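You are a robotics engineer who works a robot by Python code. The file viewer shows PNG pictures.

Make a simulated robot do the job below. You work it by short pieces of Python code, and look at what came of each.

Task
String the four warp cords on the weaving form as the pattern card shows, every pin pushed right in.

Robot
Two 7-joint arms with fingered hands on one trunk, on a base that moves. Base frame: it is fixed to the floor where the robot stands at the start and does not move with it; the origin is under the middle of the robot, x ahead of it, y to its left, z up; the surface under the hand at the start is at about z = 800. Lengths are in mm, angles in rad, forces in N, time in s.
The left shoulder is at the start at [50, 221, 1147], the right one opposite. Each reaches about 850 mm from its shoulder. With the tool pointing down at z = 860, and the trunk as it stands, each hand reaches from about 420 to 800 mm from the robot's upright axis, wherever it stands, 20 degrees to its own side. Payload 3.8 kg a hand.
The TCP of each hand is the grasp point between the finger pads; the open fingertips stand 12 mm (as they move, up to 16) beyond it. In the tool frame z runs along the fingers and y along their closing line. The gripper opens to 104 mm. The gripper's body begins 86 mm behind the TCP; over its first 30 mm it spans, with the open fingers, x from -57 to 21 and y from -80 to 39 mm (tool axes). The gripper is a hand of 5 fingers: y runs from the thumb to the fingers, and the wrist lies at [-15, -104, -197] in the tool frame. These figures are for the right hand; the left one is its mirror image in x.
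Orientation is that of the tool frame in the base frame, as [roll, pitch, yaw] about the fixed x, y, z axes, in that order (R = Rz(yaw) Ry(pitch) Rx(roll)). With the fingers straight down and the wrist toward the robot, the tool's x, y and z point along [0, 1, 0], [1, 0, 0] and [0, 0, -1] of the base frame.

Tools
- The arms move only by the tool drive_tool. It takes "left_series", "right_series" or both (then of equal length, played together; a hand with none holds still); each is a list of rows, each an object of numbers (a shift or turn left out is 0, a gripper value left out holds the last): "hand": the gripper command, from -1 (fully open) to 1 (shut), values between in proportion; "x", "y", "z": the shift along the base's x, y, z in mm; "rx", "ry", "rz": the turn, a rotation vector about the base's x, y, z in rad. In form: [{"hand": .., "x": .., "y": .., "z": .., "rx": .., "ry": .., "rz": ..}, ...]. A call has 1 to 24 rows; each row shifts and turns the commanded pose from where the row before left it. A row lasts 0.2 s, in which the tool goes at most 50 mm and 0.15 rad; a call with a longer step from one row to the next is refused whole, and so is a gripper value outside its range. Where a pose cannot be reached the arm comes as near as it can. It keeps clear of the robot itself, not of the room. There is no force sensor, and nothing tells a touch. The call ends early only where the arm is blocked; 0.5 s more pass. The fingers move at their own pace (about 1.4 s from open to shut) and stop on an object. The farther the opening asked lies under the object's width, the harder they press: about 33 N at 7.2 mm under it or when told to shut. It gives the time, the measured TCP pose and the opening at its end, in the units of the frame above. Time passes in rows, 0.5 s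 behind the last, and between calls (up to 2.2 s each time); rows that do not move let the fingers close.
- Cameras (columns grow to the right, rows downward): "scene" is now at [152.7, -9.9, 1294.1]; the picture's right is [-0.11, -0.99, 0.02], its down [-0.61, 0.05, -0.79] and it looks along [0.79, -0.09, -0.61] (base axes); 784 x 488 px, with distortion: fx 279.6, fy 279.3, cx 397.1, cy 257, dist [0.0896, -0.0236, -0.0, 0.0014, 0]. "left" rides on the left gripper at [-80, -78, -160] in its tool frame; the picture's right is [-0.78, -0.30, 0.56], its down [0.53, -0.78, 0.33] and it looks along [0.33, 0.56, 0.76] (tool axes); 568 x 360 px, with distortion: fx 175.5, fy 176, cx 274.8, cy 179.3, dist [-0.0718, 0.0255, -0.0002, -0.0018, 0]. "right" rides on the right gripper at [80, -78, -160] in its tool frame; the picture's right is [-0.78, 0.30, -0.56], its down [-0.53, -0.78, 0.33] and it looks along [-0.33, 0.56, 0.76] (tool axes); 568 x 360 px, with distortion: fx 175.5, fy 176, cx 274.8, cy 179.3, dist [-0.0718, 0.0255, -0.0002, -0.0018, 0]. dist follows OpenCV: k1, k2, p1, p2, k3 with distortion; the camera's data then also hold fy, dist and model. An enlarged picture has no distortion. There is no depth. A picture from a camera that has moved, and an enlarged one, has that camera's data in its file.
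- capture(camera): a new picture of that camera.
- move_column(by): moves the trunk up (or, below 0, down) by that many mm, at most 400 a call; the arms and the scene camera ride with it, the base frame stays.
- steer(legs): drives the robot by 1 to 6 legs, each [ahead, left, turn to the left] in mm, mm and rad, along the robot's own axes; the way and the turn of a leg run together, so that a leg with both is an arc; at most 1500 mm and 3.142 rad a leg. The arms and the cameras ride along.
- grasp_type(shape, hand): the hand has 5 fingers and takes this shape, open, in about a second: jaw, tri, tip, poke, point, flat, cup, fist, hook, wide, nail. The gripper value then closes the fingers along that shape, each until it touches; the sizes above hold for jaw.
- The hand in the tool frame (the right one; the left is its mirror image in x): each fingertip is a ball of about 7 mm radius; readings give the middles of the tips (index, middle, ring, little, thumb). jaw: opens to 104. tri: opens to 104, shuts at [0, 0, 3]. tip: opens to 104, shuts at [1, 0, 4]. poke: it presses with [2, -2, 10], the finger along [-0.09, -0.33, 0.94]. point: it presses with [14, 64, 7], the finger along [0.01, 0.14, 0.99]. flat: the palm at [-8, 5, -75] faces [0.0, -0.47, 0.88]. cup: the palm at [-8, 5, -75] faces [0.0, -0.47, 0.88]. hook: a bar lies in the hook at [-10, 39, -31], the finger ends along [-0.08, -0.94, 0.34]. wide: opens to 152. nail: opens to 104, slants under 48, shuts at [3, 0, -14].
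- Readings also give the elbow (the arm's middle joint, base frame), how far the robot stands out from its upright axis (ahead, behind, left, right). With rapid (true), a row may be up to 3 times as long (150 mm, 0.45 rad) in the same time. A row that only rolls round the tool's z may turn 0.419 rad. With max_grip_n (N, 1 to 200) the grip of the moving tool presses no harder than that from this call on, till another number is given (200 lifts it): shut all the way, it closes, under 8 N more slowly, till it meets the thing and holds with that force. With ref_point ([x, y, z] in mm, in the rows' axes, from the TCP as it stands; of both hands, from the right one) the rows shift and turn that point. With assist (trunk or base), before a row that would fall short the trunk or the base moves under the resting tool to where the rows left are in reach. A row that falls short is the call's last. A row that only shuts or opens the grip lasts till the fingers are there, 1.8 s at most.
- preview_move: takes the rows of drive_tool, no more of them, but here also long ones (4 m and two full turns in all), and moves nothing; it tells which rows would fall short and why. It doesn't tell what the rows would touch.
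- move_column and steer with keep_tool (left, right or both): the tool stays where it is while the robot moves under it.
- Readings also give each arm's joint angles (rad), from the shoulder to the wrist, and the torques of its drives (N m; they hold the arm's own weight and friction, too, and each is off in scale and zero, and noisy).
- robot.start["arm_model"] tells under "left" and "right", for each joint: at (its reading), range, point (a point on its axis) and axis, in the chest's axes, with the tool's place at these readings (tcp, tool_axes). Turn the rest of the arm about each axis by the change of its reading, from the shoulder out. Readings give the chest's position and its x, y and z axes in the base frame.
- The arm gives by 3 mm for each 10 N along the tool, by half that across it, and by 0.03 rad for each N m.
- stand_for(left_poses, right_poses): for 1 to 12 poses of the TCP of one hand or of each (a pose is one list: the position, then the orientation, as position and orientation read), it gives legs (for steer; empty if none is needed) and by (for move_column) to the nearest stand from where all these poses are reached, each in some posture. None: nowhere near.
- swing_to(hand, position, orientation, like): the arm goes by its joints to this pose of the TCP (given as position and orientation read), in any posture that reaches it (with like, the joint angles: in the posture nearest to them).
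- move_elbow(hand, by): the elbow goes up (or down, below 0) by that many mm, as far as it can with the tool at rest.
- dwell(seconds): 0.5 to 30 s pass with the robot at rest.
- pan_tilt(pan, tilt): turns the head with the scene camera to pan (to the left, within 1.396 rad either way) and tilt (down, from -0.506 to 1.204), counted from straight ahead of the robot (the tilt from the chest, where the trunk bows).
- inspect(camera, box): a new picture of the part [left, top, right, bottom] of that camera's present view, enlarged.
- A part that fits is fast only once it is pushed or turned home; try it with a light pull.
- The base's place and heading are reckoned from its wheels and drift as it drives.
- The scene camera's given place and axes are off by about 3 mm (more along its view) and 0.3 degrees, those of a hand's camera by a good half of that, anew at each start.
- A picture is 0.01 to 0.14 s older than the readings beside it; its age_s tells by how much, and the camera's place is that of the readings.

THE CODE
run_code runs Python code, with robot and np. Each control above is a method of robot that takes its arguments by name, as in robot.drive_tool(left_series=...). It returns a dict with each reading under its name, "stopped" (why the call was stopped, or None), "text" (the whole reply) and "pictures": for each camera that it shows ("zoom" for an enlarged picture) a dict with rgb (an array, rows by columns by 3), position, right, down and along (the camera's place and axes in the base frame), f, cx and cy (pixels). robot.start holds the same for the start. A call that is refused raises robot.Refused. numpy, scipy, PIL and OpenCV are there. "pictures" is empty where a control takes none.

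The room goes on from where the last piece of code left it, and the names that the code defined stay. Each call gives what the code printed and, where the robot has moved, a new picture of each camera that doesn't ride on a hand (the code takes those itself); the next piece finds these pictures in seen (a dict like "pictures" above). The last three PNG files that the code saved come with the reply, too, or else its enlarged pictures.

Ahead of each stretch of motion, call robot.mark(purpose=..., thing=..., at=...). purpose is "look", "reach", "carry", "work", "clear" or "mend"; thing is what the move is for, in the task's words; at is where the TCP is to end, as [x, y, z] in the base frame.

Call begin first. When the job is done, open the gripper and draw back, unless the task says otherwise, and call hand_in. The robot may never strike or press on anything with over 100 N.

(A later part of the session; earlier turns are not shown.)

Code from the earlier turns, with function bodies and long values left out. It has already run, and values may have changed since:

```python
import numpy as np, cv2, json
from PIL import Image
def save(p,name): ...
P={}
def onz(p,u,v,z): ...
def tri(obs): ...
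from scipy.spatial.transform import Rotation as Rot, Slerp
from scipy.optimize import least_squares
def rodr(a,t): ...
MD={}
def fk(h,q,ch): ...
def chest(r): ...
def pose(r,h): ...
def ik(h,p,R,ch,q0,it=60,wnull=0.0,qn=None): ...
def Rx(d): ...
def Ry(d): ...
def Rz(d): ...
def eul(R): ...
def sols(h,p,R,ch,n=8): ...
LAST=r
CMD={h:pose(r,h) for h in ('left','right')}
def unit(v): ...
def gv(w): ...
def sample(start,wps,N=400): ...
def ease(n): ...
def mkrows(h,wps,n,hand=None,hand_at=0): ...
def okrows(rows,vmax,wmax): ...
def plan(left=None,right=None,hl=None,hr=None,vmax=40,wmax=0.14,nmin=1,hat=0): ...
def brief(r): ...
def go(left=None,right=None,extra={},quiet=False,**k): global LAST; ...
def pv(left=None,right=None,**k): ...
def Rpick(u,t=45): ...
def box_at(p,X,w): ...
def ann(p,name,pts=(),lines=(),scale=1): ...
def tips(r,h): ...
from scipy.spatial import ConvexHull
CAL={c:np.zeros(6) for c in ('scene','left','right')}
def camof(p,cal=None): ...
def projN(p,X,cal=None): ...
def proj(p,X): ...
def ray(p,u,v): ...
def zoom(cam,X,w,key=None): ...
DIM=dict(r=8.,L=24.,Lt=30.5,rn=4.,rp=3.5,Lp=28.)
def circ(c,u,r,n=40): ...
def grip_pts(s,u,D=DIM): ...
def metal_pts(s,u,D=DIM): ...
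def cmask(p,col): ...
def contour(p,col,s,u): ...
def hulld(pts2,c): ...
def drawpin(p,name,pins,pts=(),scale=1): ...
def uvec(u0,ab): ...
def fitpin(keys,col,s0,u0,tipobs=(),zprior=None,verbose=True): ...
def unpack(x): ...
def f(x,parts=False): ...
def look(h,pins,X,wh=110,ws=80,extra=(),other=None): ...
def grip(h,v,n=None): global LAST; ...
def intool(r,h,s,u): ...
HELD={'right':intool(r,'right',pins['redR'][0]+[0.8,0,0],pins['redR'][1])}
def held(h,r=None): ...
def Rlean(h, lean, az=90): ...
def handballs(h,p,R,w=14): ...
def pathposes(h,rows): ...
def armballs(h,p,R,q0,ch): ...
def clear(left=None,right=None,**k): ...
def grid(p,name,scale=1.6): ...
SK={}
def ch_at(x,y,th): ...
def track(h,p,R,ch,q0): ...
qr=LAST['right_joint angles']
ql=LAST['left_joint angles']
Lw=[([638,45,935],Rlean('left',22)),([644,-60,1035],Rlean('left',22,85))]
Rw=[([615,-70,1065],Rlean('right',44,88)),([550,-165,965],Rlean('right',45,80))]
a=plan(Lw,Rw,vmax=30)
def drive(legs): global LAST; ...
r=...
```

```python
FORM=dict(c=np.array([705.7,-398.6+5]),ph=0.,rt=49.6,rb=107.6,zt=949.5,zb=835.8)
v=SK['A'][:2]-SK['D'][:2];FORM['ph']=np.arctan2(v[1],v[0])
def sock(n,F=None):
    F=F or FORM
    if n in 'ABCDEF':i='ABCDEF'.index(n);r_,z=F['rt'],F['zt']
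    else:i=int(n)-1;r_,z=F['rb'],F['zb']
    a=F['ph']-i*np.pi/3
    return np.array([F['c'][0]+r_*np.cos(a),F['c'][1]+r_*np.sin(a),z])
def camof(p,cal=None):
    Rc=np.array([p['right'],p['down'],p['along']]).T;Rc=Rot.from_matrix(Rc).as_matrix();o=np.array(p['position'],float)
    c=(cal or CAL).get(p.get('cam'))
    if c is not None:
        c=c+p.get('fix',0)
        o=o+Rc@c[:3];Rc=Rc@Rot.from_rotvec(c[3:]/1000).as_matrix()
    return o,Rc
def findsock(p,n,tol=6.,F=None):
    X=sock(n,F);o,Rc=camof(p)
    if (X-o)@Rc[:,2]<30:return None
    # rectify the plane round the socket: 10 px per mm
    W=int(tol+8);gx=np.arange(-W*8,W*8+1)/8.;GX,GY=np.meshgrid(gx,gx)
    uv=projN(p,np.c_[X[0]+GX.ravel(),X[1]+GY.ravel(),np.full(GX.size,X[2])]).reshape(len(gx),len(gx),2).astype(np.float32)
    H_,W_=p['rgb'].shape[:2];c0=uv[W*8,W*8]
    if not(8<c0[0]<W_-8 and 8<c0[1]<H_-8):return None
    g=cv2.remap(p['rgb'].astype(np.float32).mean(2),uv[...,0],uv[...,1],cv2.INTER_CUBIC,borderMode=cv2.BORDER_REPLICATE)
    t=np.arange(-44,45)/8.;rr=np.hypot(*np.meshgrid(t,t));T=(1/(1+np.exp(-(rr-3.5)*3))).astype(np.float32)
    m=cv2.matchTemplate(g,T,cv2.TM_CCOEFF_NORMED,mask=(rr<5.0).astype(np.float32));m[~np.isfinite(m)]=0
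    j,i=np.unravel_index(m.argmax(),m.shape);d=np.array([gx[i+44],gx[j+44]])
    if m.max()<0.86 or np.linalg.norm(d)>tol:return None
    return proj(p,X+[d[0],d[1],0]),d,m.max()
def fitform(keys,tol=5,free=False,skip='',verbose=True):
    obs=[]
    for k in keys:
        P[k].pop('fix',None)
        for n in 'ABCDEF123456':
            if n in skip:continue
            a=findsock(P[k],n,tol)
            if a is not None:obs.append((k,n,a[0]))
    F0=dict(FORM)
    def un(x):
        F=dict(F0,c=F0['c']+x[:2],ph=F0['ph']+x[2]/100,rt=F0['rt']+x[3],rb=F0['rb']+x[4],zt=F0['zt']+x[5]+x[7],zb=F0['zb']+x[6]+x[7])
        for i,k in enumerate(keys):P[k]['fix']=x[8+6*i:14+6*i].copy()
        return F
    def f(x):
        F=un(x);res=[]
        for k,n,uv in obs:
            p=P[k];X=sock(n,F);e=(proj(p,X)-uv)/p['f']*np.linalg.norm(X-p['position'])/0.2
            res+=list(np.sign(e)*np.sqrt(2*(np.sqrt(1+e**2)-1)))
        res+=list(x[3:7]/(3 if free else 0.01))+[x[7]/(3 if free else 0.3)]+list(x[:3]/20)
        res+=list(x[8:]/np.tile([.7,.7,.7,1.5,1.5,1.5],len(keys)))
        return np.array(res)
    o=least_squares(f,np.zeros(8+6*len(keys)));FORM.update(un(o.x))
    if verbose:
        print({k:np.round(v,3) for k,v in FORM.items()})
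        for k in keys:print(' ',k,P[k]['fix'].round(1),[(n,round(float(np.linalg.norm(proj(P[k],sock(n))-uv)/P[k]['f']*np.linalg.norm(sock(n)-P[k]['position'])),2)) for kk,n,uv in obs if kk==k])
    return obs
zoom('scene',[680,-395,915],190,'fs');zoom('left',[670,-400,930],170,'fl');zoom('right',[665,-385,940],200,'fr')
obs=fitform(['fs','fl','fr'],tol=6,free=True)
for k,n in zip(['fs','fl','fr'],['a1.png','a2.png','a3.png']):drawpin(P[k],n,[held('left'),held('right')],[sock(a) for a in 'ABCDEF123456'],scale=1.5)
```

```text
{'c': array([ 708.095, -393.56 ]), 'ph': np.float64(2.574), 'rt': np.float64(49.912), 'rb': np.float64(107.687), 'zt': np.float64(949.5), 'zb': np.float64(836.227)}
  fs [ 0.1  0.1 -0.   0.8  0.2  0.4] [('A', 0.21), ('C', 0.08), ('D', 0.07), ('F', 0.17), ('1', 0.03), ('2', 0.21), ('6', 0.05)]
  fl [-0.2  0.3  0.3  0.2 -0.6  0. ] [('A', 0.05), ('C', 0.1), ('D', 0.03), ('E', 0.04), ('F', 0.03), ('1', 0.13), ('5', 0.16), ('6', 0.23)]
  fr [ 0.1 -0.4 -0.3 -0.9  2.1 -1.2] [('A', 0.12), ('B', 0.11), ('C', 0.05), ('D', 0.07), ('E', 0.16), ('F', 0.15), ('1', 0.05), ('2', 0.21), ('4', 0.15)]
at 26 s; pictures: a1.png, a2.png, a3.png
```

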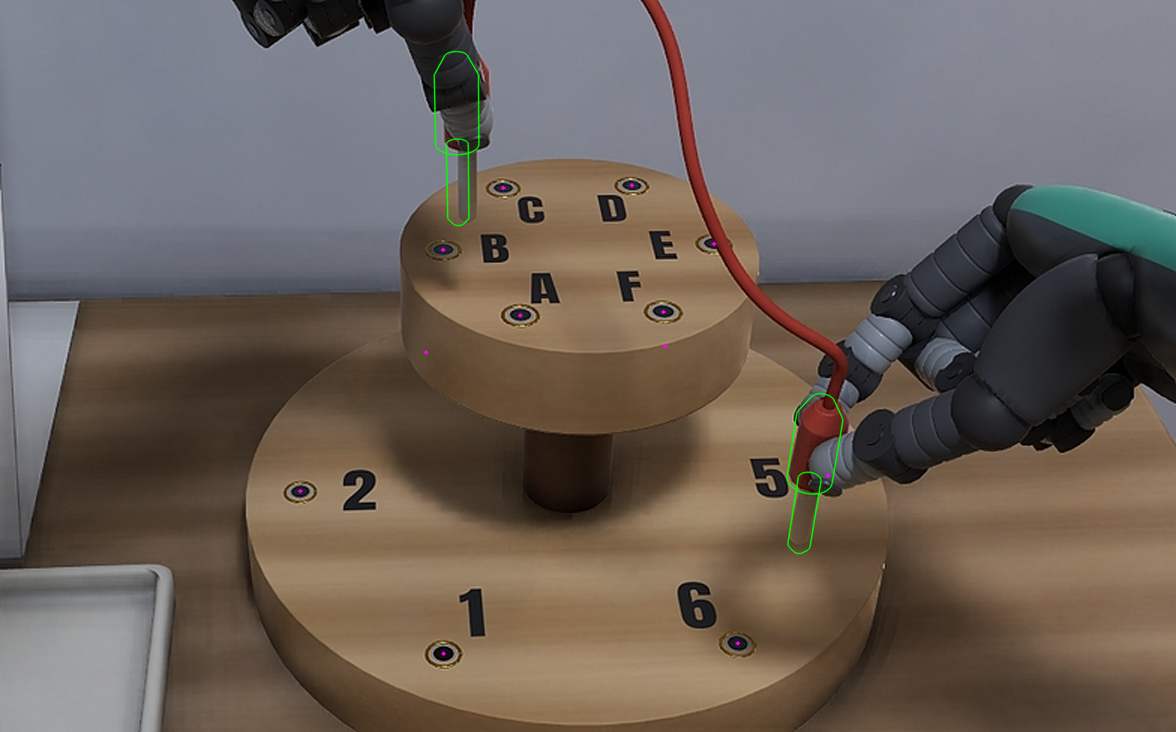

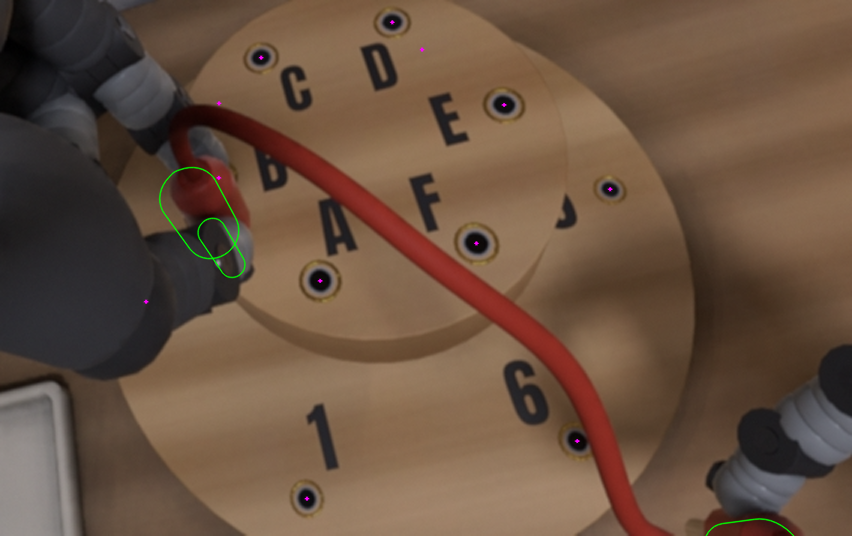

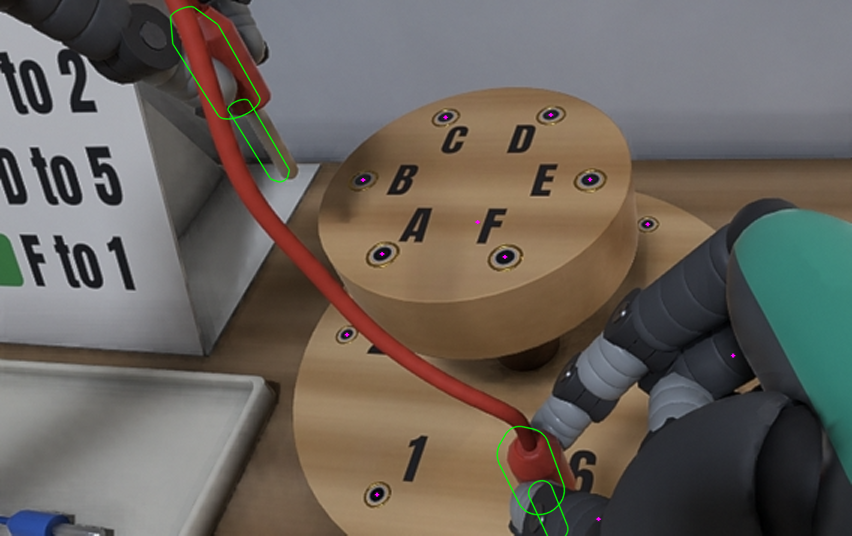

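```python
from scipy.ndimage import map_coordinates
def metal_pts(s,u,D=DIM):return np.vstack([circ(s,u,D['rp']),circ(s+u*(D['Lp']-2.6),u,D['rp']),circ(s+u*(D['Lp']-0.8),u,D['rp']-1.0),circ(s+u*D['Lp'],u,D['rp']-2.0)])
def outline(p,X,step):
    uv=projN(p,X);H=ConvexHull(uv);v=uv[H.vertices];v=np.vstack([v,v[:1]]);d=np.r_[0,np.cumsum(np.linalg.norm(np.diff(v,axis=0),axis=1))]
    t=np.arange(0,d[-1],step);pts=np.c_[np.interp(t,d,v[:,0]),np.interp(t,d,v[:,1])]
    e=H.equations;i=(pts@e[:,:2].T+e[:,2]).argmax(1)
    return pts,e[i,:2]
def hd(uv,c):
    eq=ConvexHull(uv).equations;return (c@eq[:,:2].T+eq[:,2]).max(1)
def edgefit(keys,col,s0,u0,rads=(3.5,2,1,0.7),verbose=True,uprior=0.3,zmin=None):
    s,u=np.array(s0,float),unit(u0);info=[]
    for k in keys:
        p=P[k];lab=cv2.GaussianBlur(cv2.cvtColor(p['rgb'].astype(np.float32)/255,cv2.COLOR_RGB2Lab),(0,0),1.0)
        info.append((p,lab,cmask(p,col).astype(np.float32)))
    for rad in rads:
        E=[]
        for p,lab,cm in info:
            o,Rc=camof(p);sc=p['f']/((s-o)@Rc[:,2]);H_,W_=cm.shape
            G=projN(p,grip_pts(s,u));M=projN(p,metal_pts(s,u))
            for part in (0,1):
                pts,nr=outline(p,(grip_pts,metal_pts)[part](s,u),0.7*sc)
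                if part==1:
                    keep=hd(G,pts)>1.0*sc
                    if zmin is not None:
                        a=proj(p,s);b=proj(p,s+u*DIM['Lp']);keep&=((pts-a)@(b-a))/((b-a)@(b-a))*DIM['Lp']<(s[2]-zmin)
                else: keep=np.linalg.norm(pts-proj(p,s-u*DIM['Lt']),axis=1)>3.5*sc
                keep&=(pts[:,0]>5)&(pts[:,0]<W_-5)&(pts[:,1]>5)&(pts[:,1]<H_-5)
                pts,nr=pts[keep],nr[keep]
                if len(pts)==0:continue
                t=np.arange(-rad*sc,rad*sc+0.01,0.33);Q=pts[:,None]+nr[:,None]*t[None,:,None]
                smp=lambda im,Q:map_coordinates(im,[Q[...,1],Q[...,0]],order=1,mode='nearest')
                dl=max(1.0,0.2*sc);Qa=Q-nr[:,None]*dl;Qb=Q+nr[:,None]*dl
                g=np.sqrt(sum(w*(smp(lab[...,c],Qa)-smp(lab[...,c],Qb))**2 for c,w in enumerate((0.5,1,1))))
                if part==0:g=g*smp(cm,Q-nr[:,None]*0.7*sc)*(1-smp(cm,Q+nr[:,None]*0.7*sc))
                else:g=g*(1-smp(cm,Q-nr[:,None]*0.7*sc))*(1-smp(cm,Q+nr[:,None]*0.7*sc))*(smp(lab[...,0],Q-nr[:,None]*0.7*sc)>14)
                gw=np.minimum(g,15+0.15*g)*np.exp(-0.5*(t/(rad*sc))**2);j=gw.argmax(1);ii=np.arange(len(j))
                ok=(g[ii,j]>2.0)&(j>0)&(j<len(t)-1)
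                if ok.sum()>3:E.append((p,part,Q[ii,j][ok],sc))
        sa,ua=s.copy(),u.copy()
        def f(x):
            ss=sa+x[:3];uu=uvec(ua,x[3:]/30)
            return np.concatenate([hd(projN(p,(grip_pts,metal_pts)[part](ss,uu)),c)/sc for p,part,c,sc in E]+[(ss-s0)*0.03,(uu-unit(u0))*30*uprior*0.2])
        o=least_squares(f,np.zeros(5),loss='cauchy',f_scale=rad/4);s=sa+o.x[:3];u=uvec(ua,o.x[3:]/30)
    if verbose:print('edge',col,'sh',s.round(1),'u',u,'tip',(s+u*DIM['Lp']).round(1),'n',[(p['cam'][0],part,len(c)) for p,part,c,sc in E],'res',np.median(np.abs(o.fun)).round(2))
    return s,u
def montage(keys,pins,name,pts=(),H=500):
    ims=[]
    for k in keys:
        drawpin(P[k],'tmp_.jpg',pins,pts,scale=H/P[k]['rgb'].shape[0]);im=np.array(Image.open('tmp_.jpg'))[:H];w=im.shape[1]
        ims.append(im[:,w//2-H//2:w//2+H//2])
    Image.fromarray(np.hstack(ims)).save(name)
def oth(h):return 'left' if h=='right' else 'right'
def measure(h,col,name,guess=None,cams=None,**k):
    s,u=guess or held(h);X=s+u*2;keys=[]
    for cam in cams or ('scene',h,oth(h)):
        full=robot.capture(camera=cam)['pictures'][cam];d=np.linalg.norm(X-full['position'])
        z=zoom(cam,X,max(full['f']*125/d,full['rgb'].shape[1]/7),'m'+cam);keys.append('m'+cam)
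        if 'f'+cam[0] in P and P['f'+cam[0]].get('r') is LAST:z['fix']=P['f'+cam[0]].get('fix',0)
    s,u=edgefit(keys,col,s,u,**k);HELD[h]=intool(LAST,h,s,u);print('  in tool',HELD[h][0].round(1),HELD[h][1])
    montage(keys,[(s,u)],name);return s,u
s,u=held('left');measure('left','red','a1.png',guess=(s+[1,-3,0],u))
measure('right','red','a2.png')
```

```text
edge red sh [ 666.4 -348.1 1018. ] u [-0.021 -0.012 -1.   ] tip [ 665.8 -348.4  989. ] n [('s', 0, 32), ('s', 1, 69), ('l', 0, 60), ('l', 1, 18), ('r', 0, 76), ('r', 1, 72)] res 0.16
  in tool [ 1.1  0.6 19. ] [ 0.369 -0.024  0.929]
edge red sh [ 572.9 -446.5  947.4] u [ 0.003  0.039 -0.999] tip [ 573.  -445.4  918.4] n [('s', 0, 70), ('s', 1, 32), ('r', 0, 50), ('r', 1, 8), ('l', 0, 63)] res 0.21
  in tool [-11.4   0.5  14.8] [-0.679 -0.006  0.734]
at 26 s; pictures: a1.png, a2.png
```

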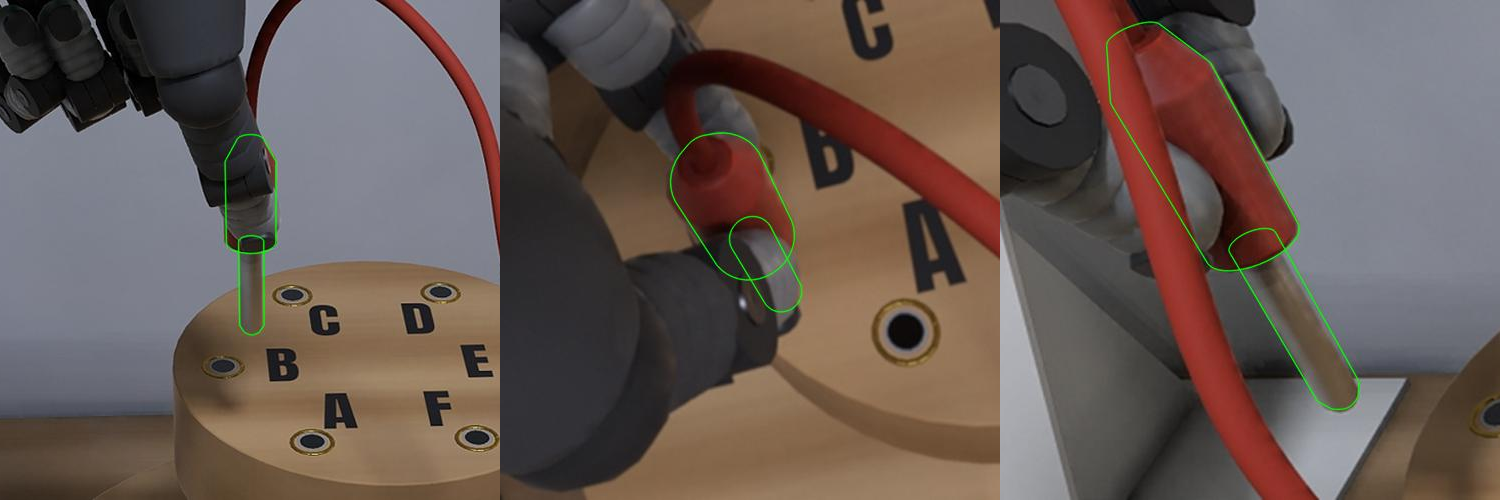

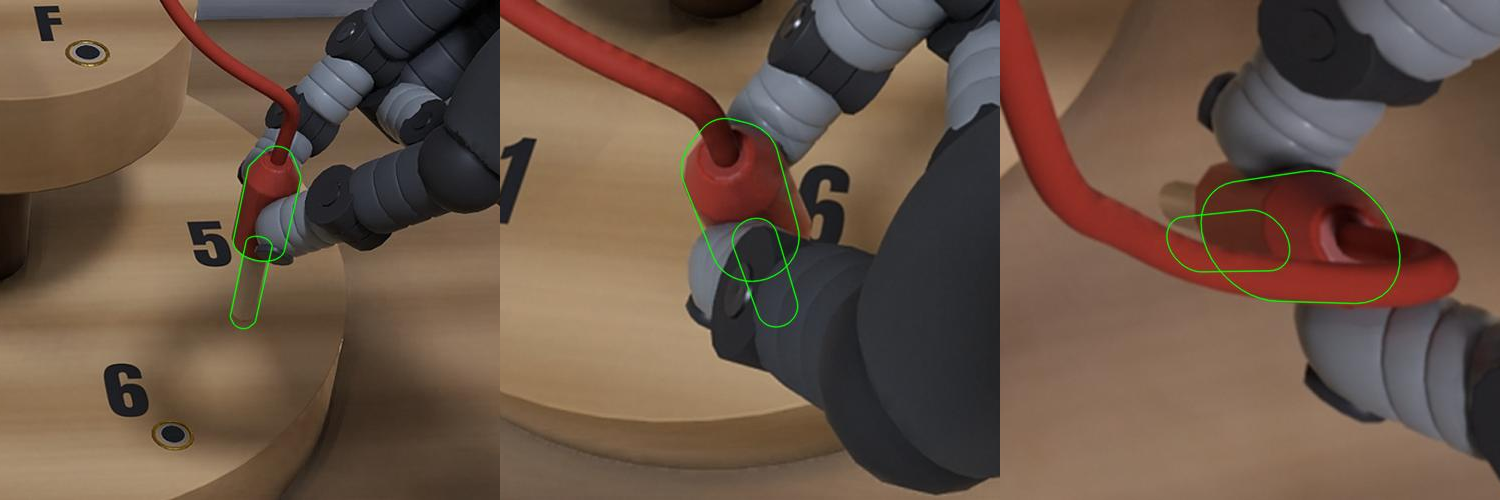

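```python
def rewarp(a,b):
    k=b['f']/a['f'];M=np.array([[k,0,b['cx']-k*a['cx']],[0,k,b['cy']-k*a['cy']]]);return cv2.warpAffine(a['rgb'],M,(b['rgb'].shape[1],b['rgb'].shape[0]),flags=cv2.INTER_CUBIC)
A=rewarp(P['h'],P['mleft']);B=P['mleft']['rgb']
im=np.hstack([A[:,100:460],B[:,100:460]]).copy()
im[::40,:]=(0,255,255);im[:,::40]=(0,255,255)
Image.fromarray(cv2.resize(im,None,fx=2,fy=2)).save('a1.png');print(P['mleft']['f']/195)
```

```text
5.717948717948718
at 26 s; pictures: a1.png
```

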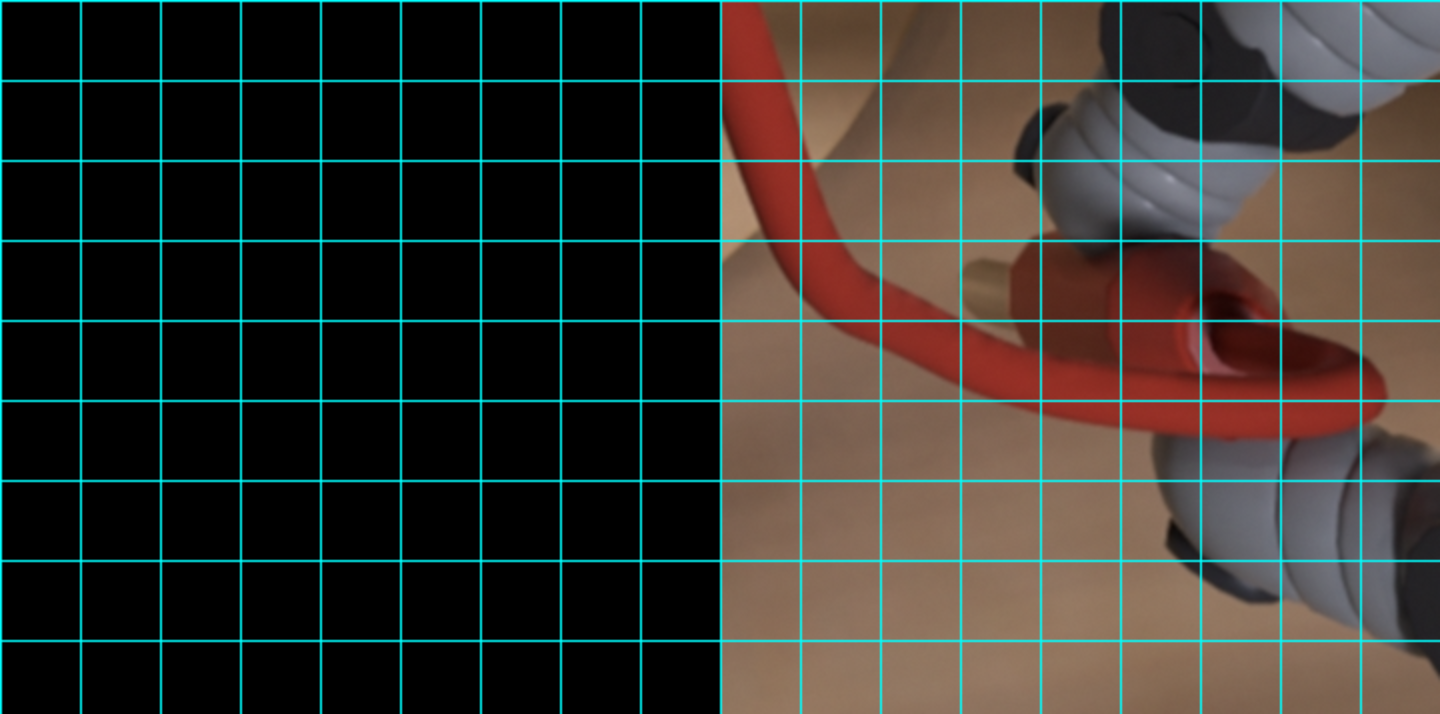

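```python
z=zoom('left',held('left')[0]+[0,0,10],100,'h2')
A=rewarp(P['h'],z);B=z['rgb']
im=np.hstack([A[:,100:460],B[:,100:460]]).copy()
im[::40,:]=(0,255,255);im[:,::40]=(0,255,255)
Image.fromarray(cv2.resize(im,None,fx=2,fy=2)).save('a1.png');print(z['f']/195)
```

```text
5.035897435897436
at 26 s; pictures: a1.png
```

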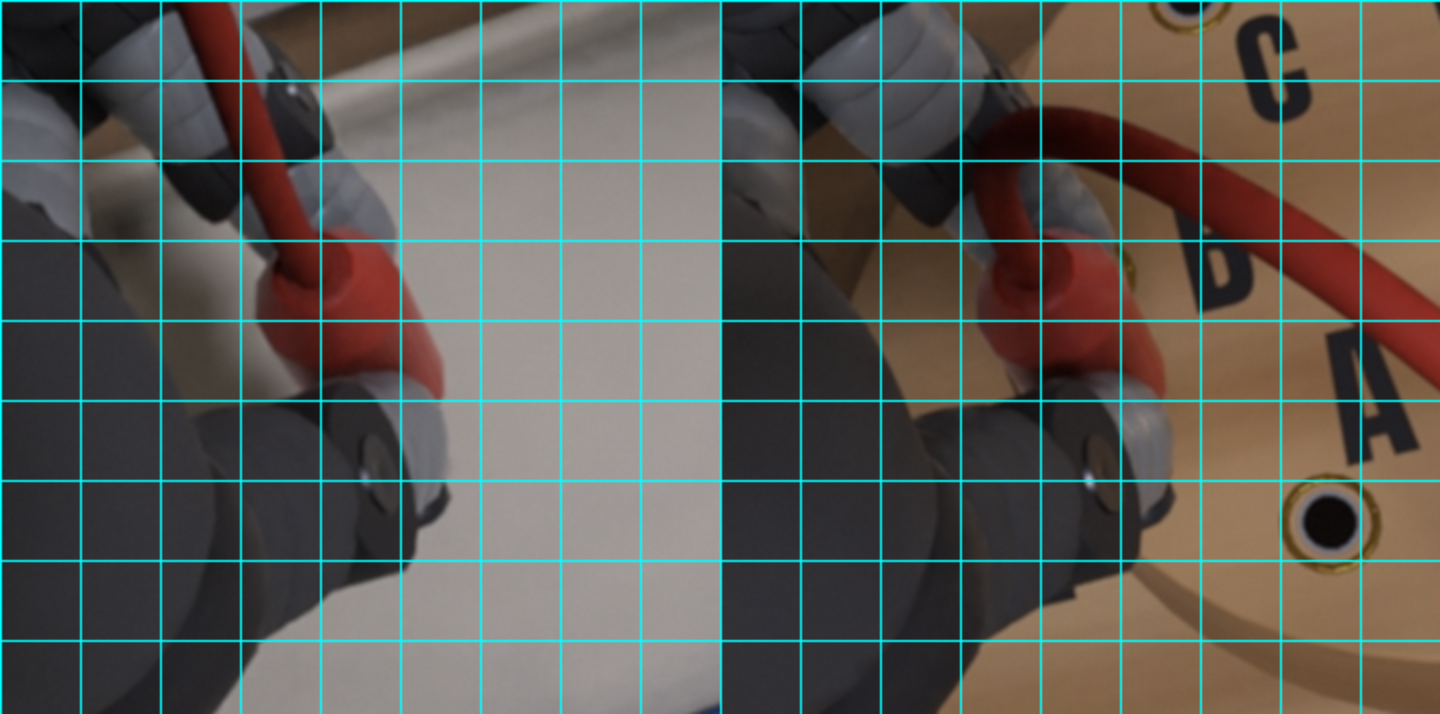

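```python
c=robot.capture(camera='left');print([k for k in c.keys()]);print(c['text'][:600])
pc=c['pictures']['left'];print(pc['position'])
p,R=pose(LAST,'left');print(p+R@[-80,-78,-160])
```

```text
['stopped', 'text', 'taken', 'pictures']
taken
[ 587.7 -367.6 1215.2]
[ 588.486 -362.561 1214.259]
at 26 s; pictures: none, as the robot has not moved
```

```python
TC={}
for h,k in (('left','l0'),('right','r0')):
    p,R=pose(robot.start,h);pc=P[k];Rc=Rot.from_matrix(np.array([pc['right'],pc['down'],pc['along']]).T).as_matrix()
    TC[h]=(R.T@(pc['position']-p),R.T@Rc);print(h,TC[h][0],TC[h][1].T)
Mx=np.diag([-1.,1,1])
Rr=Rot.from_matrix([TC['right'][1],Mx@TC['left'][1]@Mx]).mean().as_matrix()
TC={'right':(np.array([80,-78,-160.]),Rr),'left':(np.array([-80,-78,-160.]),Mx@Rr@Mx)}
def settle():
    for h in ('left','right'):
        pc=robot.capture(camera=h)['pictures'][h];Rc=Rot.from_matrix(np.array([pc['right'],pc['down'],pc['along']]).T).as_matrix()
        R=Rc@TC[h][1].T;p=pc['position']-R@TC[h][0]
        LAST[h+'_position']=p.round(2).tolist();LAST[h+'_orientation']=eul(R)
        print(h,'now',p.round(1),'err',(p-CMD[h][0]).round(1),np.degrees(Rot.from_matrix(R@CMD[h][1].T).as_rotvec()).round(2))
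settle()
s,u=measure('left','red','a1.png',guess=(np.array([666.4,-348.1,1018]),unit([-.021,-.012,-1])))
print(sock('A'),sock('6'))
```

```text
left [ -80.508  -76.343 -159.622] [[-0.776 -0.298  0.556]
 [ 0.535 -0.778  0.331]
 [ 0.334  0.554  0.763]]
right [  79.578  -77.858 -159.734] [[-0.776  0.298 -0.556]
 [-0.535 -0.777  0.332]
 [-0.333  0.555  0.762]]
left now [ 664.6 -346.1 1037.1] err [-2.7 -3.6  2.1] [ 0.01 -0.2  -0.32]
right now [ 571.9 -452.8  965.3] err [-2.8 -4.2  0.3] [ 0.06 -0.22 -0.26]
edge red sh [ 666.4 -348.1 1017.9] u [-0.027 -0.013 -1.   ] tip [ 665.6 -348.5  988.9] n [('s', 0, 33), ('s', 1, 69), ('l', 0, 54), ('l', 1, 20), ('r', 0, 77), ('r', 1, 72)] res 0.14
  in tool [ 5.2  1.5 18.7] [ 0.365 -0.032  0.931]
[ 666.011 -366.726  949.5  ] [ 612.555 -443.246  836.227]
at 26 s; pictures: a1.png
```

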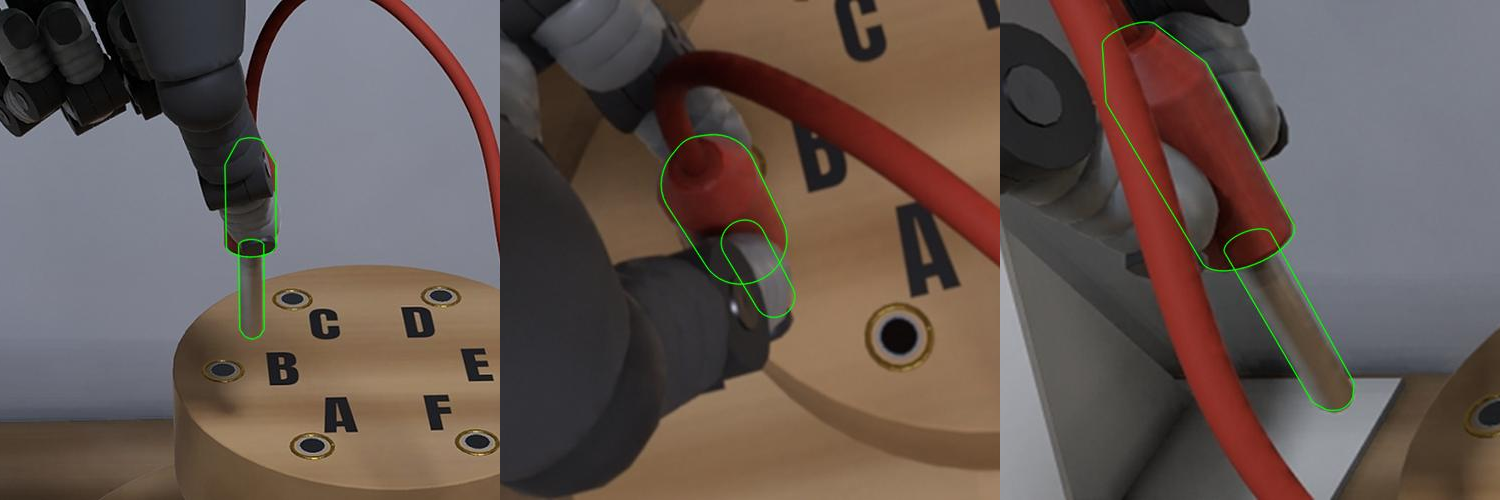

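```python
for h in CMD:CMD[h]=pose(LAST,h)
def aim(h,n,above,yaw=0):
    # commanded pose that puts the held pin upright with its tip 'above' mm over socket n
    s,u=held(h);p,R=pose(LAST,h);tip=s+u*DIM['Lp']
    ax=np.cross(u,[0,0,-1.]);dR=Rz(yaw)@Rot.from_rotvec(ax).as_matrix()
    p2=sock(n)+[0,0,above]+dR@(p-tip)
    return CMD[h][0]+(p2-p),dR@CMD[h][1]
def survey(h,col,n,name='a1.png',skip='',cams=None,**k):
    settle();X=sock(n);c=np.r_[FORM['c'],X[2]]*0.5+X*0.5 if n in '123456' else np.r_[FORM['c'],X[2]]
    keys=[]
    for cam in cams or ('scene','left','right'):
        full=robot.capture(camera=cam)['pictures'][cam];d=np.linalg.norm(c-full['position'])
        zoom(cam,c+([0,0,40] if n in '123456' else [0,0,-15]),min(full['f']*(370 if n in '123456' else 280)/d,400),'f'+cam[0]);keys.append('f'+cam[0])
    fitform(keys,tol=4,skip=skip+n)
    s,u=measure(h,col,name,cams=cams,**k);tip=s+u*DIM['Lp']
    print('TIP - socket',(tip-sock(n)).round(2),'tilt deg',np.degrees(u[:2]).round(1))
    keys=['m'+c for c in cams or ('scene',h,oth(h))]
    montage(keys,[(s,u)],name,[sock(n),np.r_[tip[:2],X[2]]])
    return s,u
pa=aim('left','A',5)
robot.mark(purpose='carry',thing='red cord pin to socket A',at=pa[0].round().tolist())
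r=go(left=[(pa[0]+[0,2,16],pa[1]),pa],vmax=14)
s,u=survey('left','red','A')
```

```text
t 27.7 stopped None base [23.2, -290.1, 0.007] chest [31.0, -289.8, 1152.4]
left [ 665.3 -362.9 1002.5] err [ 1.6  2.1 -0.2] [-0.21  0.07 -0.14] w 9.4 idx [-0.7, 11.4, 4.2] th [0.7, -12.2, 1.3] 
   q [1.281, 0.08, -0.843, 1.326, 0.531, -1.386, 1.059] el [343.0, -64.1, 1043.3] tq [19.21, -1.41, 6.06, 2.77, -0.33, 0.92, 0.04]
right [ 572.1 -450.5  965.9] err [0.2 2.3 0.6] [0.   0.06 0.1 ] w 9.6 idx [0.4, 11.2, 4.1] th [2.4, -11.8, 2.5] 
   q [1.117, 1.248, -1.065, 2.018, -1.955, 0.628, -1.876] el [183.1, -780.4, 1092.7] tq [9.1, 5.6, 8.97, 1.26, -0.16, -1.11, -0.08]
left now [ 663.5 -364.4 1004.1] err [-0.2  0.6  1.4] [-0.17  0.04 -0.04]
right now [ 571.7 -450.6  965.5] err [-0.1  2.2  0.2] [0.02 0.   0.13]
{'c': array([ 707.872, -393.959]), 'ph': np.float64(2.574), 'rt': np.float64(49.912), 'rb': np.float64(107.687), 'zt': np.float64(949.523), 'zb': np.float64(836.25)}
  fs [ 0.2  0.  -0.1  0.8  0.4  0.6] [('B', 0.09), ('D', 0.1), ('E', 0.06), ('F', 0.21), ('2', 0.12)]
  fl [-1.   0.8  0.5 -0.6 -1.6 -0.2] [('C', 0.04), ('D', 0.03), ('E', 0.09), ('5', 0.07)]
  fr [ 1.1 -0.4 -0.5 -0.7  3.7 -0.9] [('C', 0.03), ('D', 0.03), ('E', 0.15), ('F', 0.21), ('2', 0.26), ('4', 0.25)]
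edge red sh [ 665.6 -365.3  984.7] u [-0.013 -0.017 -1.   ] tip [ 665.2 -365.8  955.7] n [('s', 0, 20), ('s', 1, 37), ('l', 0, 61), ('l', 1, 21), ('r', 0, 84), ('r', 1, 45)] res 0.13
  in tool [ 6.1  1.4 18.5] [ 0.353 -0.046  0.935]
TIP - socket [-0.6   1.34  6.15] tilt deg [-0.8 -1. ]
at 28 s; pictures: scene, a1.png
```

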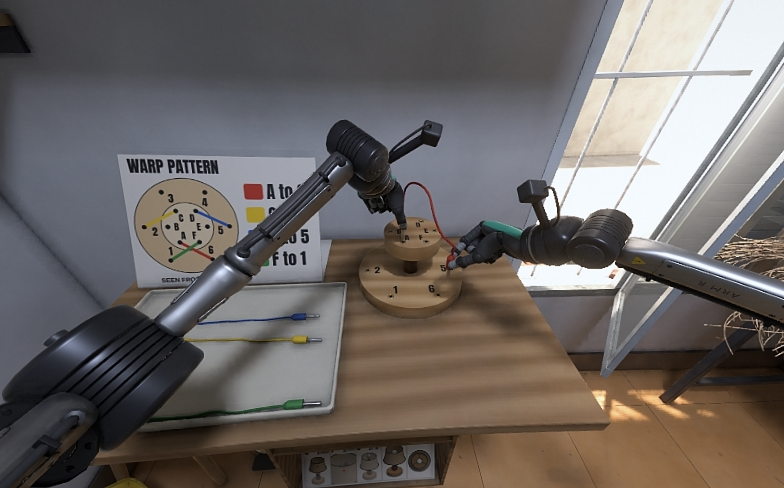

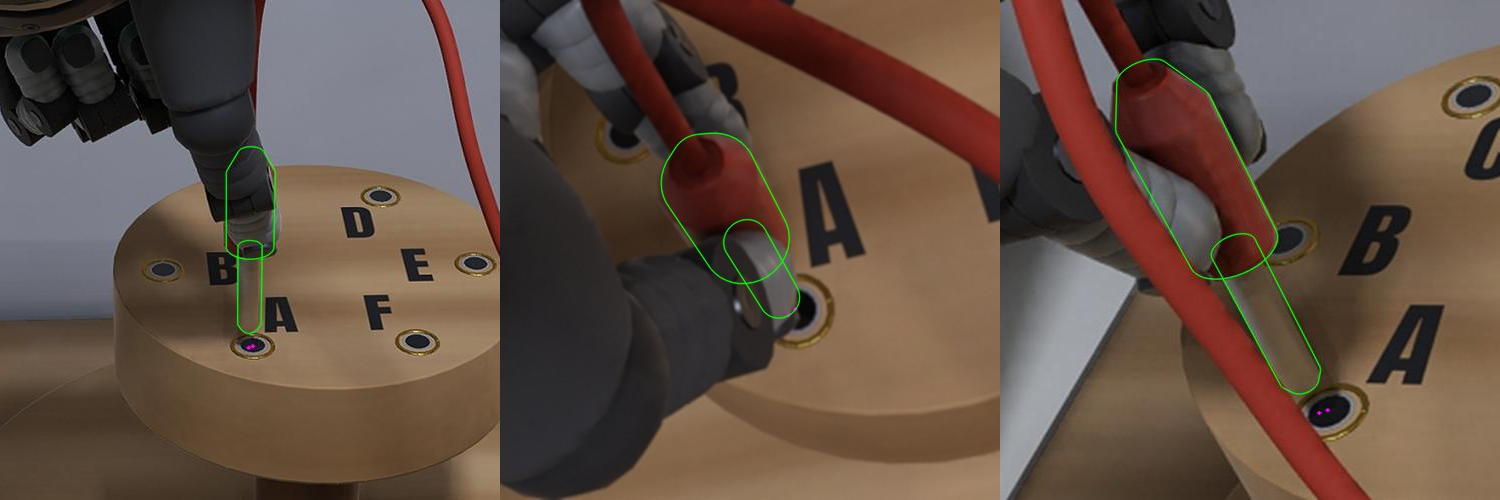

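```python
def rows_to(h,poses,extra={}):
    global LAST
    p,R=CMD[h];rows=[]
    for p2,R2 in poses:
        d=p2-p;v=Rot.from_matrix(R2@R.T).as_rotvec()
        rows.append(dict(x=float(d[0]),y=float(d[1]),z=float(d[2]),rx=float(v[0]),ry=float(v[1]),rz=float(v[2])));p,R=p2,R2
    LAST=robot.drive_tool(**{h+'_series':rows},**extra)
    CMD[h]=(p,R) if not LAST['stopped'] else pose(LAST,h)
    brief(LAST)
    if LAST['stopped']:print(LAST['text'])
    return LAST
robot.mark(purpose='work',thing='red cord pin into socket A',at=aim('left','A',-29)[0].round().tolist())
r=rows_to('left',[aim('left','A',a) for a in (4,1,-3,-7,-12)])
s,u=survey('left','red','A',zmin=FORM['zt'])
```

```text
t 29.5 stopped None base [23.2, -290.1, 0.007] chest [30.7, -289.8, 1152.4]
left [ 663.1 -365.   986.4] err [-0.6  2.2  1.8] [-0.17  0.27 -0.23] w 9.2 idx [-0.7, 11.4, 4.2] th [0.3, -12.2, 1.6] 
   q [1.255, 0.08, -0.864, 1.326, 0.499, -1.36, 1.066] el [339.4, -67.7, 1035.7] tq [16.95, -0.68, 5.19, 2.33, -0.26, 0.61, -0.04]
right [ 571.9 -450.5  966. ] err [0.  2.3 0.7] [0.   0.06 0.1 ] w 9.5 idx [0.4, 11.2, 4.1] th [1.1, -12.0, 2.4] 
   q [1.117, 1.248, -1.065, 2.018, -1.955, 0.628, -1.876] el [183.1, -780.4, 1092.7] tq [8.99, 5.34, 9.3, 1.19, -0.15, -1.09, -0.11]
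left now [ 664.8 -364.7  985.3] err [1.1 2.4 0.7] [-0.11  0.2  -0.12]
right now [ 571.6 -450.6  965.6] err [-0.3  2.2  0.3] [ 0.02 -0.    0.13]
{'c': array([ 708.247, -393.307]), 'ph': np.float64(2.574), 'rt': np.float64(49.912), 'rb': np.float64(107.687), 'zt': np.float64(949.412), 'zb': np.float64(836.139)}
  fs [-0.1 -0.1  0.2  0.9 -0.2  0.4] [('D', 0.09), ('F', 0.18), ('2', 0.14)]
  fl [-0.4  0.5 -0.6  0.   0.2 -1.4] [('C', 0.17), ('D', 0.05), ('E', 0.03), ('F', 0.12), ('5', 0.21)]
  fr [ 0.5 -0.5 -0.1 -0.5  3.6 -1.1] [('C', 0.07), ('D', 0.09), ('E', 0.17), ('F', 0.22), ('2', 0.26), ('4', 0.32)]
edge red sh [ 666.3 -366.7  967.8] u [ 0.021  0.01  -1.   ] tip [ 666.9 -366.4  938.8] n [('s', 0, 22), ('s', 1, 26), ('l', 0, 58), ('r', 0, 81), ('r', 1, 26)] res 0.17
  in tool [ 4.2  0.6 17.2] [ 0.359 -0.021  0.933]
TIP - socket [  0.74   0.1  -10.65] tilt deg [1.2 0.6]
at 30 s; pictures: scene, a1.png
```

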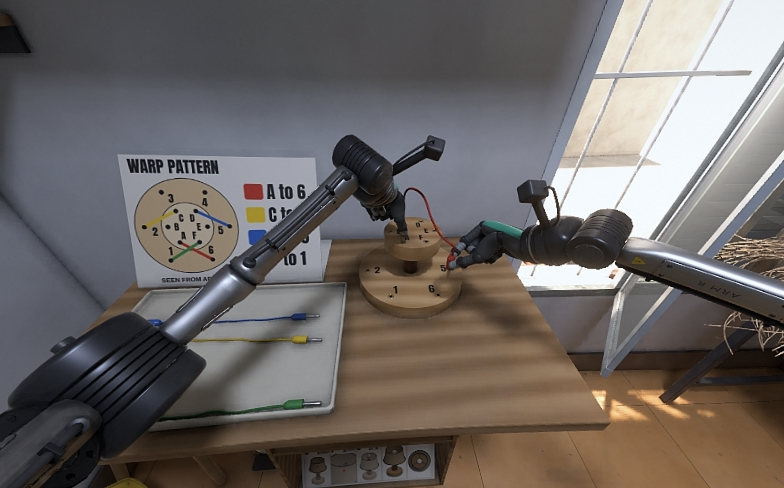

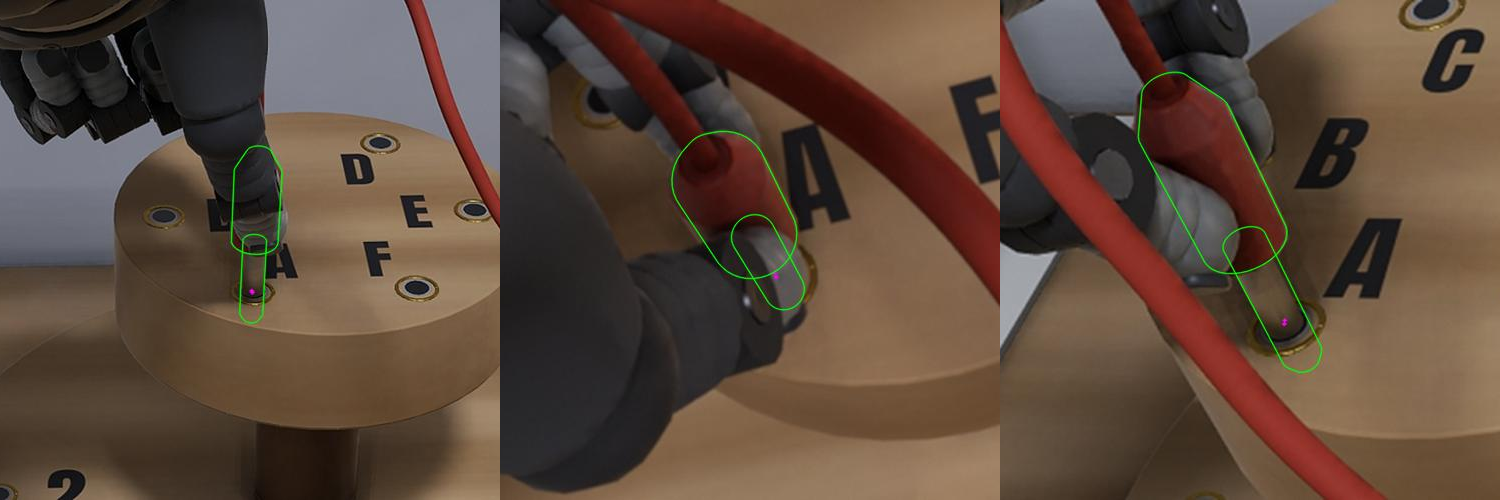

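```python
def down(h,ds,extra={}):
    p,R=CMD[h];return rows_to(h,[(p+[0,0,-d],R) for d in ds],extra)
r=down('left',[5,10,15,19,21.5])
s,u=survey('left','red','A',zmin=FORM['zt'],rads=(5,3,2,1,0.7))
```

```text
t 31.1 stopped None base [23.3, -290.1, 0.007] chest [31.3, -289.8, 1153.6]
left [ 663.8 -365.1  966.3] err [0.1 2.1 3.2] [-0.44  0.04 -0.21] w 9.8 idx [-0.7, 11.4, 4.2] th [0.3, -12.2, 1.6] 
   q [1.22, 0.087, -0.874, 1.33, 0.478, -1.325, 1.072] el [338.1, -64.8, 1024.9] tq [12.93, 0.35, 3.01, 0.86, 0.09, -0.13, -0.12]
right [ 571.3 -451.   965.5] err [-0.6  1.8  0.2] [0.   0.06 0.1 ] w 9.7 idx [0.4, 11.2, 4.1] th [1.0, -12.4, 1.8] 
   q [1.117, 1.248, -1.065, 2.018, -1.955, 0.628, -1.876] el [183.1, -780.4, 1092.7] tq [9.54, 5.94, 9.05, 1.43, -0.15, -1.04, -0.06]
left now [ 664.5 -365.8  967.2] err [0.8 1.3 4.1] [-0.4  -0.09 -0.15]
right now [ 571.5 -451.7  966.6] err [-0.4  1.1  1.4] [ 0.05 -0.09  0.15]
{'c': array([ 708.366, -394.301]), 'ph': np.float64(2.574), 'rt': np.float64(49.912), 'rb': np.float64(107.688), 'zt': np.float64(949.434), 'zb': np.float64(836.162)}
  fs [ 0.2 -0.1  0.2  1.1  0.8  0.5] [('D', 0.05), ('F', 0.17), ('2', 0.15)]
  fl [-0.5  0.3 -0.3 -0.  -0.9 -1.2] [('C', 0.14), ('D', 0.08), ('E', 0.08), ('F', 0.12), ('5', 0.09)]
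  fr [ 0.4  0.1  0.2 -1.5  3.7 -1.3] [('C', 0.11), ('D', 0.08), ('E', 0.17), ('F', 0.24), ('2', 0.36), ('4', 0.31)]
edge red sh [ 667.1 -367.5  950. ] u [ 0.043  0.015 -0.999] tip [ 668.4 -367.   921.1] n [('s', 0, 24), ('l', 0, 53), ('r', 0, 75)] res 0.12
  in tool [ 4.4  1.7 16.8] [ 0.368 -0.003  0.93 ]
TIP - socket [  2.1    0.45 -28.38] tilt deg [2.5 0.9]
at 31 s; pictures: scene, a1.png
```

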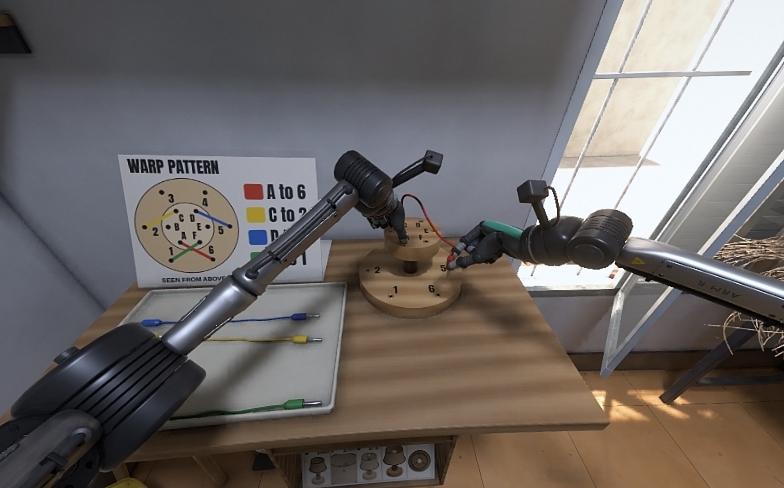

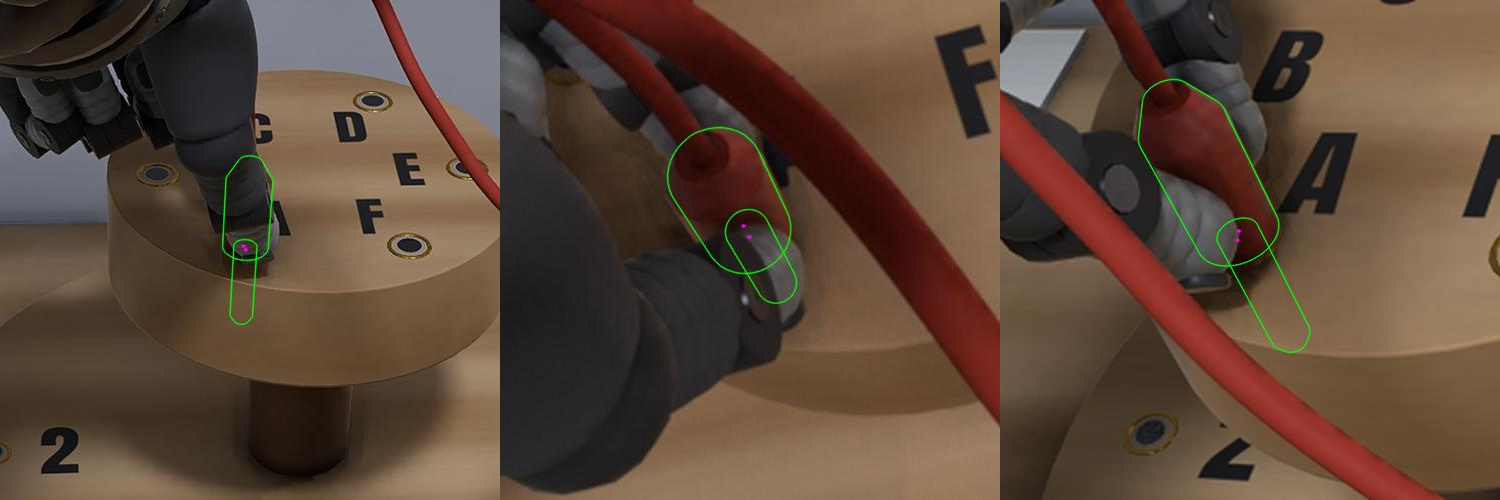

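```python
def force(h,r,ref):
    # change of the force on the tool since reading ref, from the first four drives
    p,R,pts,axs=fk(h,r[h+'_joint angles'],chest(r));J=np.cross(axs,p-pts)/1000
    dt=np.array(r[h+'_joint torques'])-np.array(ref);w=np.array([1,1,1.5,1.5,5,5,5.])
    return (-np.linalg.lstsq(J*w[:,None],dt*w,rcond=None)[0]).round(1)
ref=[18.3,-0.8,5.6,2.7,-0.3,0.9,0.02]
print('F',force('left',LAST,ref))
r=down('left',[2.5]);print('F',force('left',r,ref))
settle();s,u=measure('left','red','a1.png',zmin=FORM['zt']);zoom('right',sock('A')+[0,0,8],60,'p1')
r=down('left',[-4,-7.5]);print('F',force('left',r,ref))
settle();s,u=measure('left','red','a2.png',zmin=FORM['zt']);zoom('right',sock('A')+[0,0,8],60,'p2')
Image.fromarray(cv2.resize(np.hstack([P['p1']['rgb'],P['p2']['rgb']]),None,fx=1.3,fy=1.3)).save('a3.png')
```

```text
F [0.5 0.1 7.9]
t 31.8 stopped None base [23.2, -290.1, 0.007] chest [31.1, -289.7, 1153.6]
left [ 663.5 -365.2  966.2] err [-0.2  2.   5.6] [-0.37 -0.01 -0.13] w 9.8 idx [-0.7, 11.4, 4.2] th [0.3, -12.2, 1.6] 
   q [1.216, 0.087, -0.874, 1.33, 0.475, -1.321, 1.073] el [335.3, -65.5, 1024.0] tq [12.18, 0.53, 2.7, 0.8, 0.17, -0.4, -0.16]
right [ 571.1 -450.9  965.9] err [-0.8  1.9  0.6] [-0.01 -0.02  0.13] w 9.7 idx [0.4, 11.2, 4.1] th [1.0, -12.4, 1.8] 
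   q [1.117, 1.248, -1.065, 2.018, -1.955, 0.628, -1.876] el [183.1, -780.4, 1092.7] tq [9.07, 5.76, 8.95, 1.37, -0.19, -1.11, -0.06]
F [ 1.5 -0.4  8.5]
left now [ 664.2 -365.8  966.6] err [0.5 1.4 6. ] [-0.42 -0.09 -0.08]
right now [ 571.4 -451.8  966.9] err [-0.5  1.   1.6] [ 0.05 -0.11  0.14]
edge red sh [ 666.4 -366.5  950. ] u [ 0.053  0.049 -0.997] tip [ 667.9 -365.1  921.1] n [('s', 0, 12), ('l', 0, 30), ('r', 0, 64)] res 0.12
  in tool [ 5.1  1.3 15.9] [0.398 0.01  0.917]
t 32.6 stopped None base [23.3, -290.1, 0.007] chest [33.0, -289.6, 1151.8]
left [ 664.7 -365.   967.3] err [ 1.   2.2 -0.8] [-0.22  0.27 -0.12] w 9.8 idx [-0.7, 11.4, 4.2] th [0.3, -12.2, 1.6] 
   q [1.22, 0.086, -0.873, 1.332, 0.478, -1.332, 1.072] el [336.1, -63.0, 1023.2] tq [17.96, -1.32, 5.35, 3.23, -0.2, 0.39, 0.0]
right [ 571.8 -451.2  964.4] err [-0.1  1.6 -0.9] [0.   0.06 0.1 ] w 9.7 idx [0.4, 11.2, 4.1] th [1.0, -12.4, 1.8] 
   q [1.117, 1.248, -1.065, 2.018, -1.955, 0.63, -1.876] el [183.1, -780.4, 1092.7] tq [9.54, 6.14, 9.08, 1.35, -0.11, -1.04, -0.12]
F [ 3.1 -1.7 -0.7]
left now [ 664.7 -366.6  966.3] err [ 1.   0.5 -1.8] [-0.19  0.14 -0.1 ]
right now [ 573.4 -451.3  966.3] err [1.5 1.5 1. ] [0.   0.05 0.05]
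edge red sh [ 660.8 -370.   955.6] u [-0.077  0.008 -0.997] tip [ 658.5 -369.8  926.7] n [('l', 0, 49), ('r', 0, 61)] res 0.14
  in tool [ 0.9 -4.7 10.9] [ 0.365 -0.12   0.923]
at 33 s; pictures: scene, a1.png, a2.png, a3.png
```

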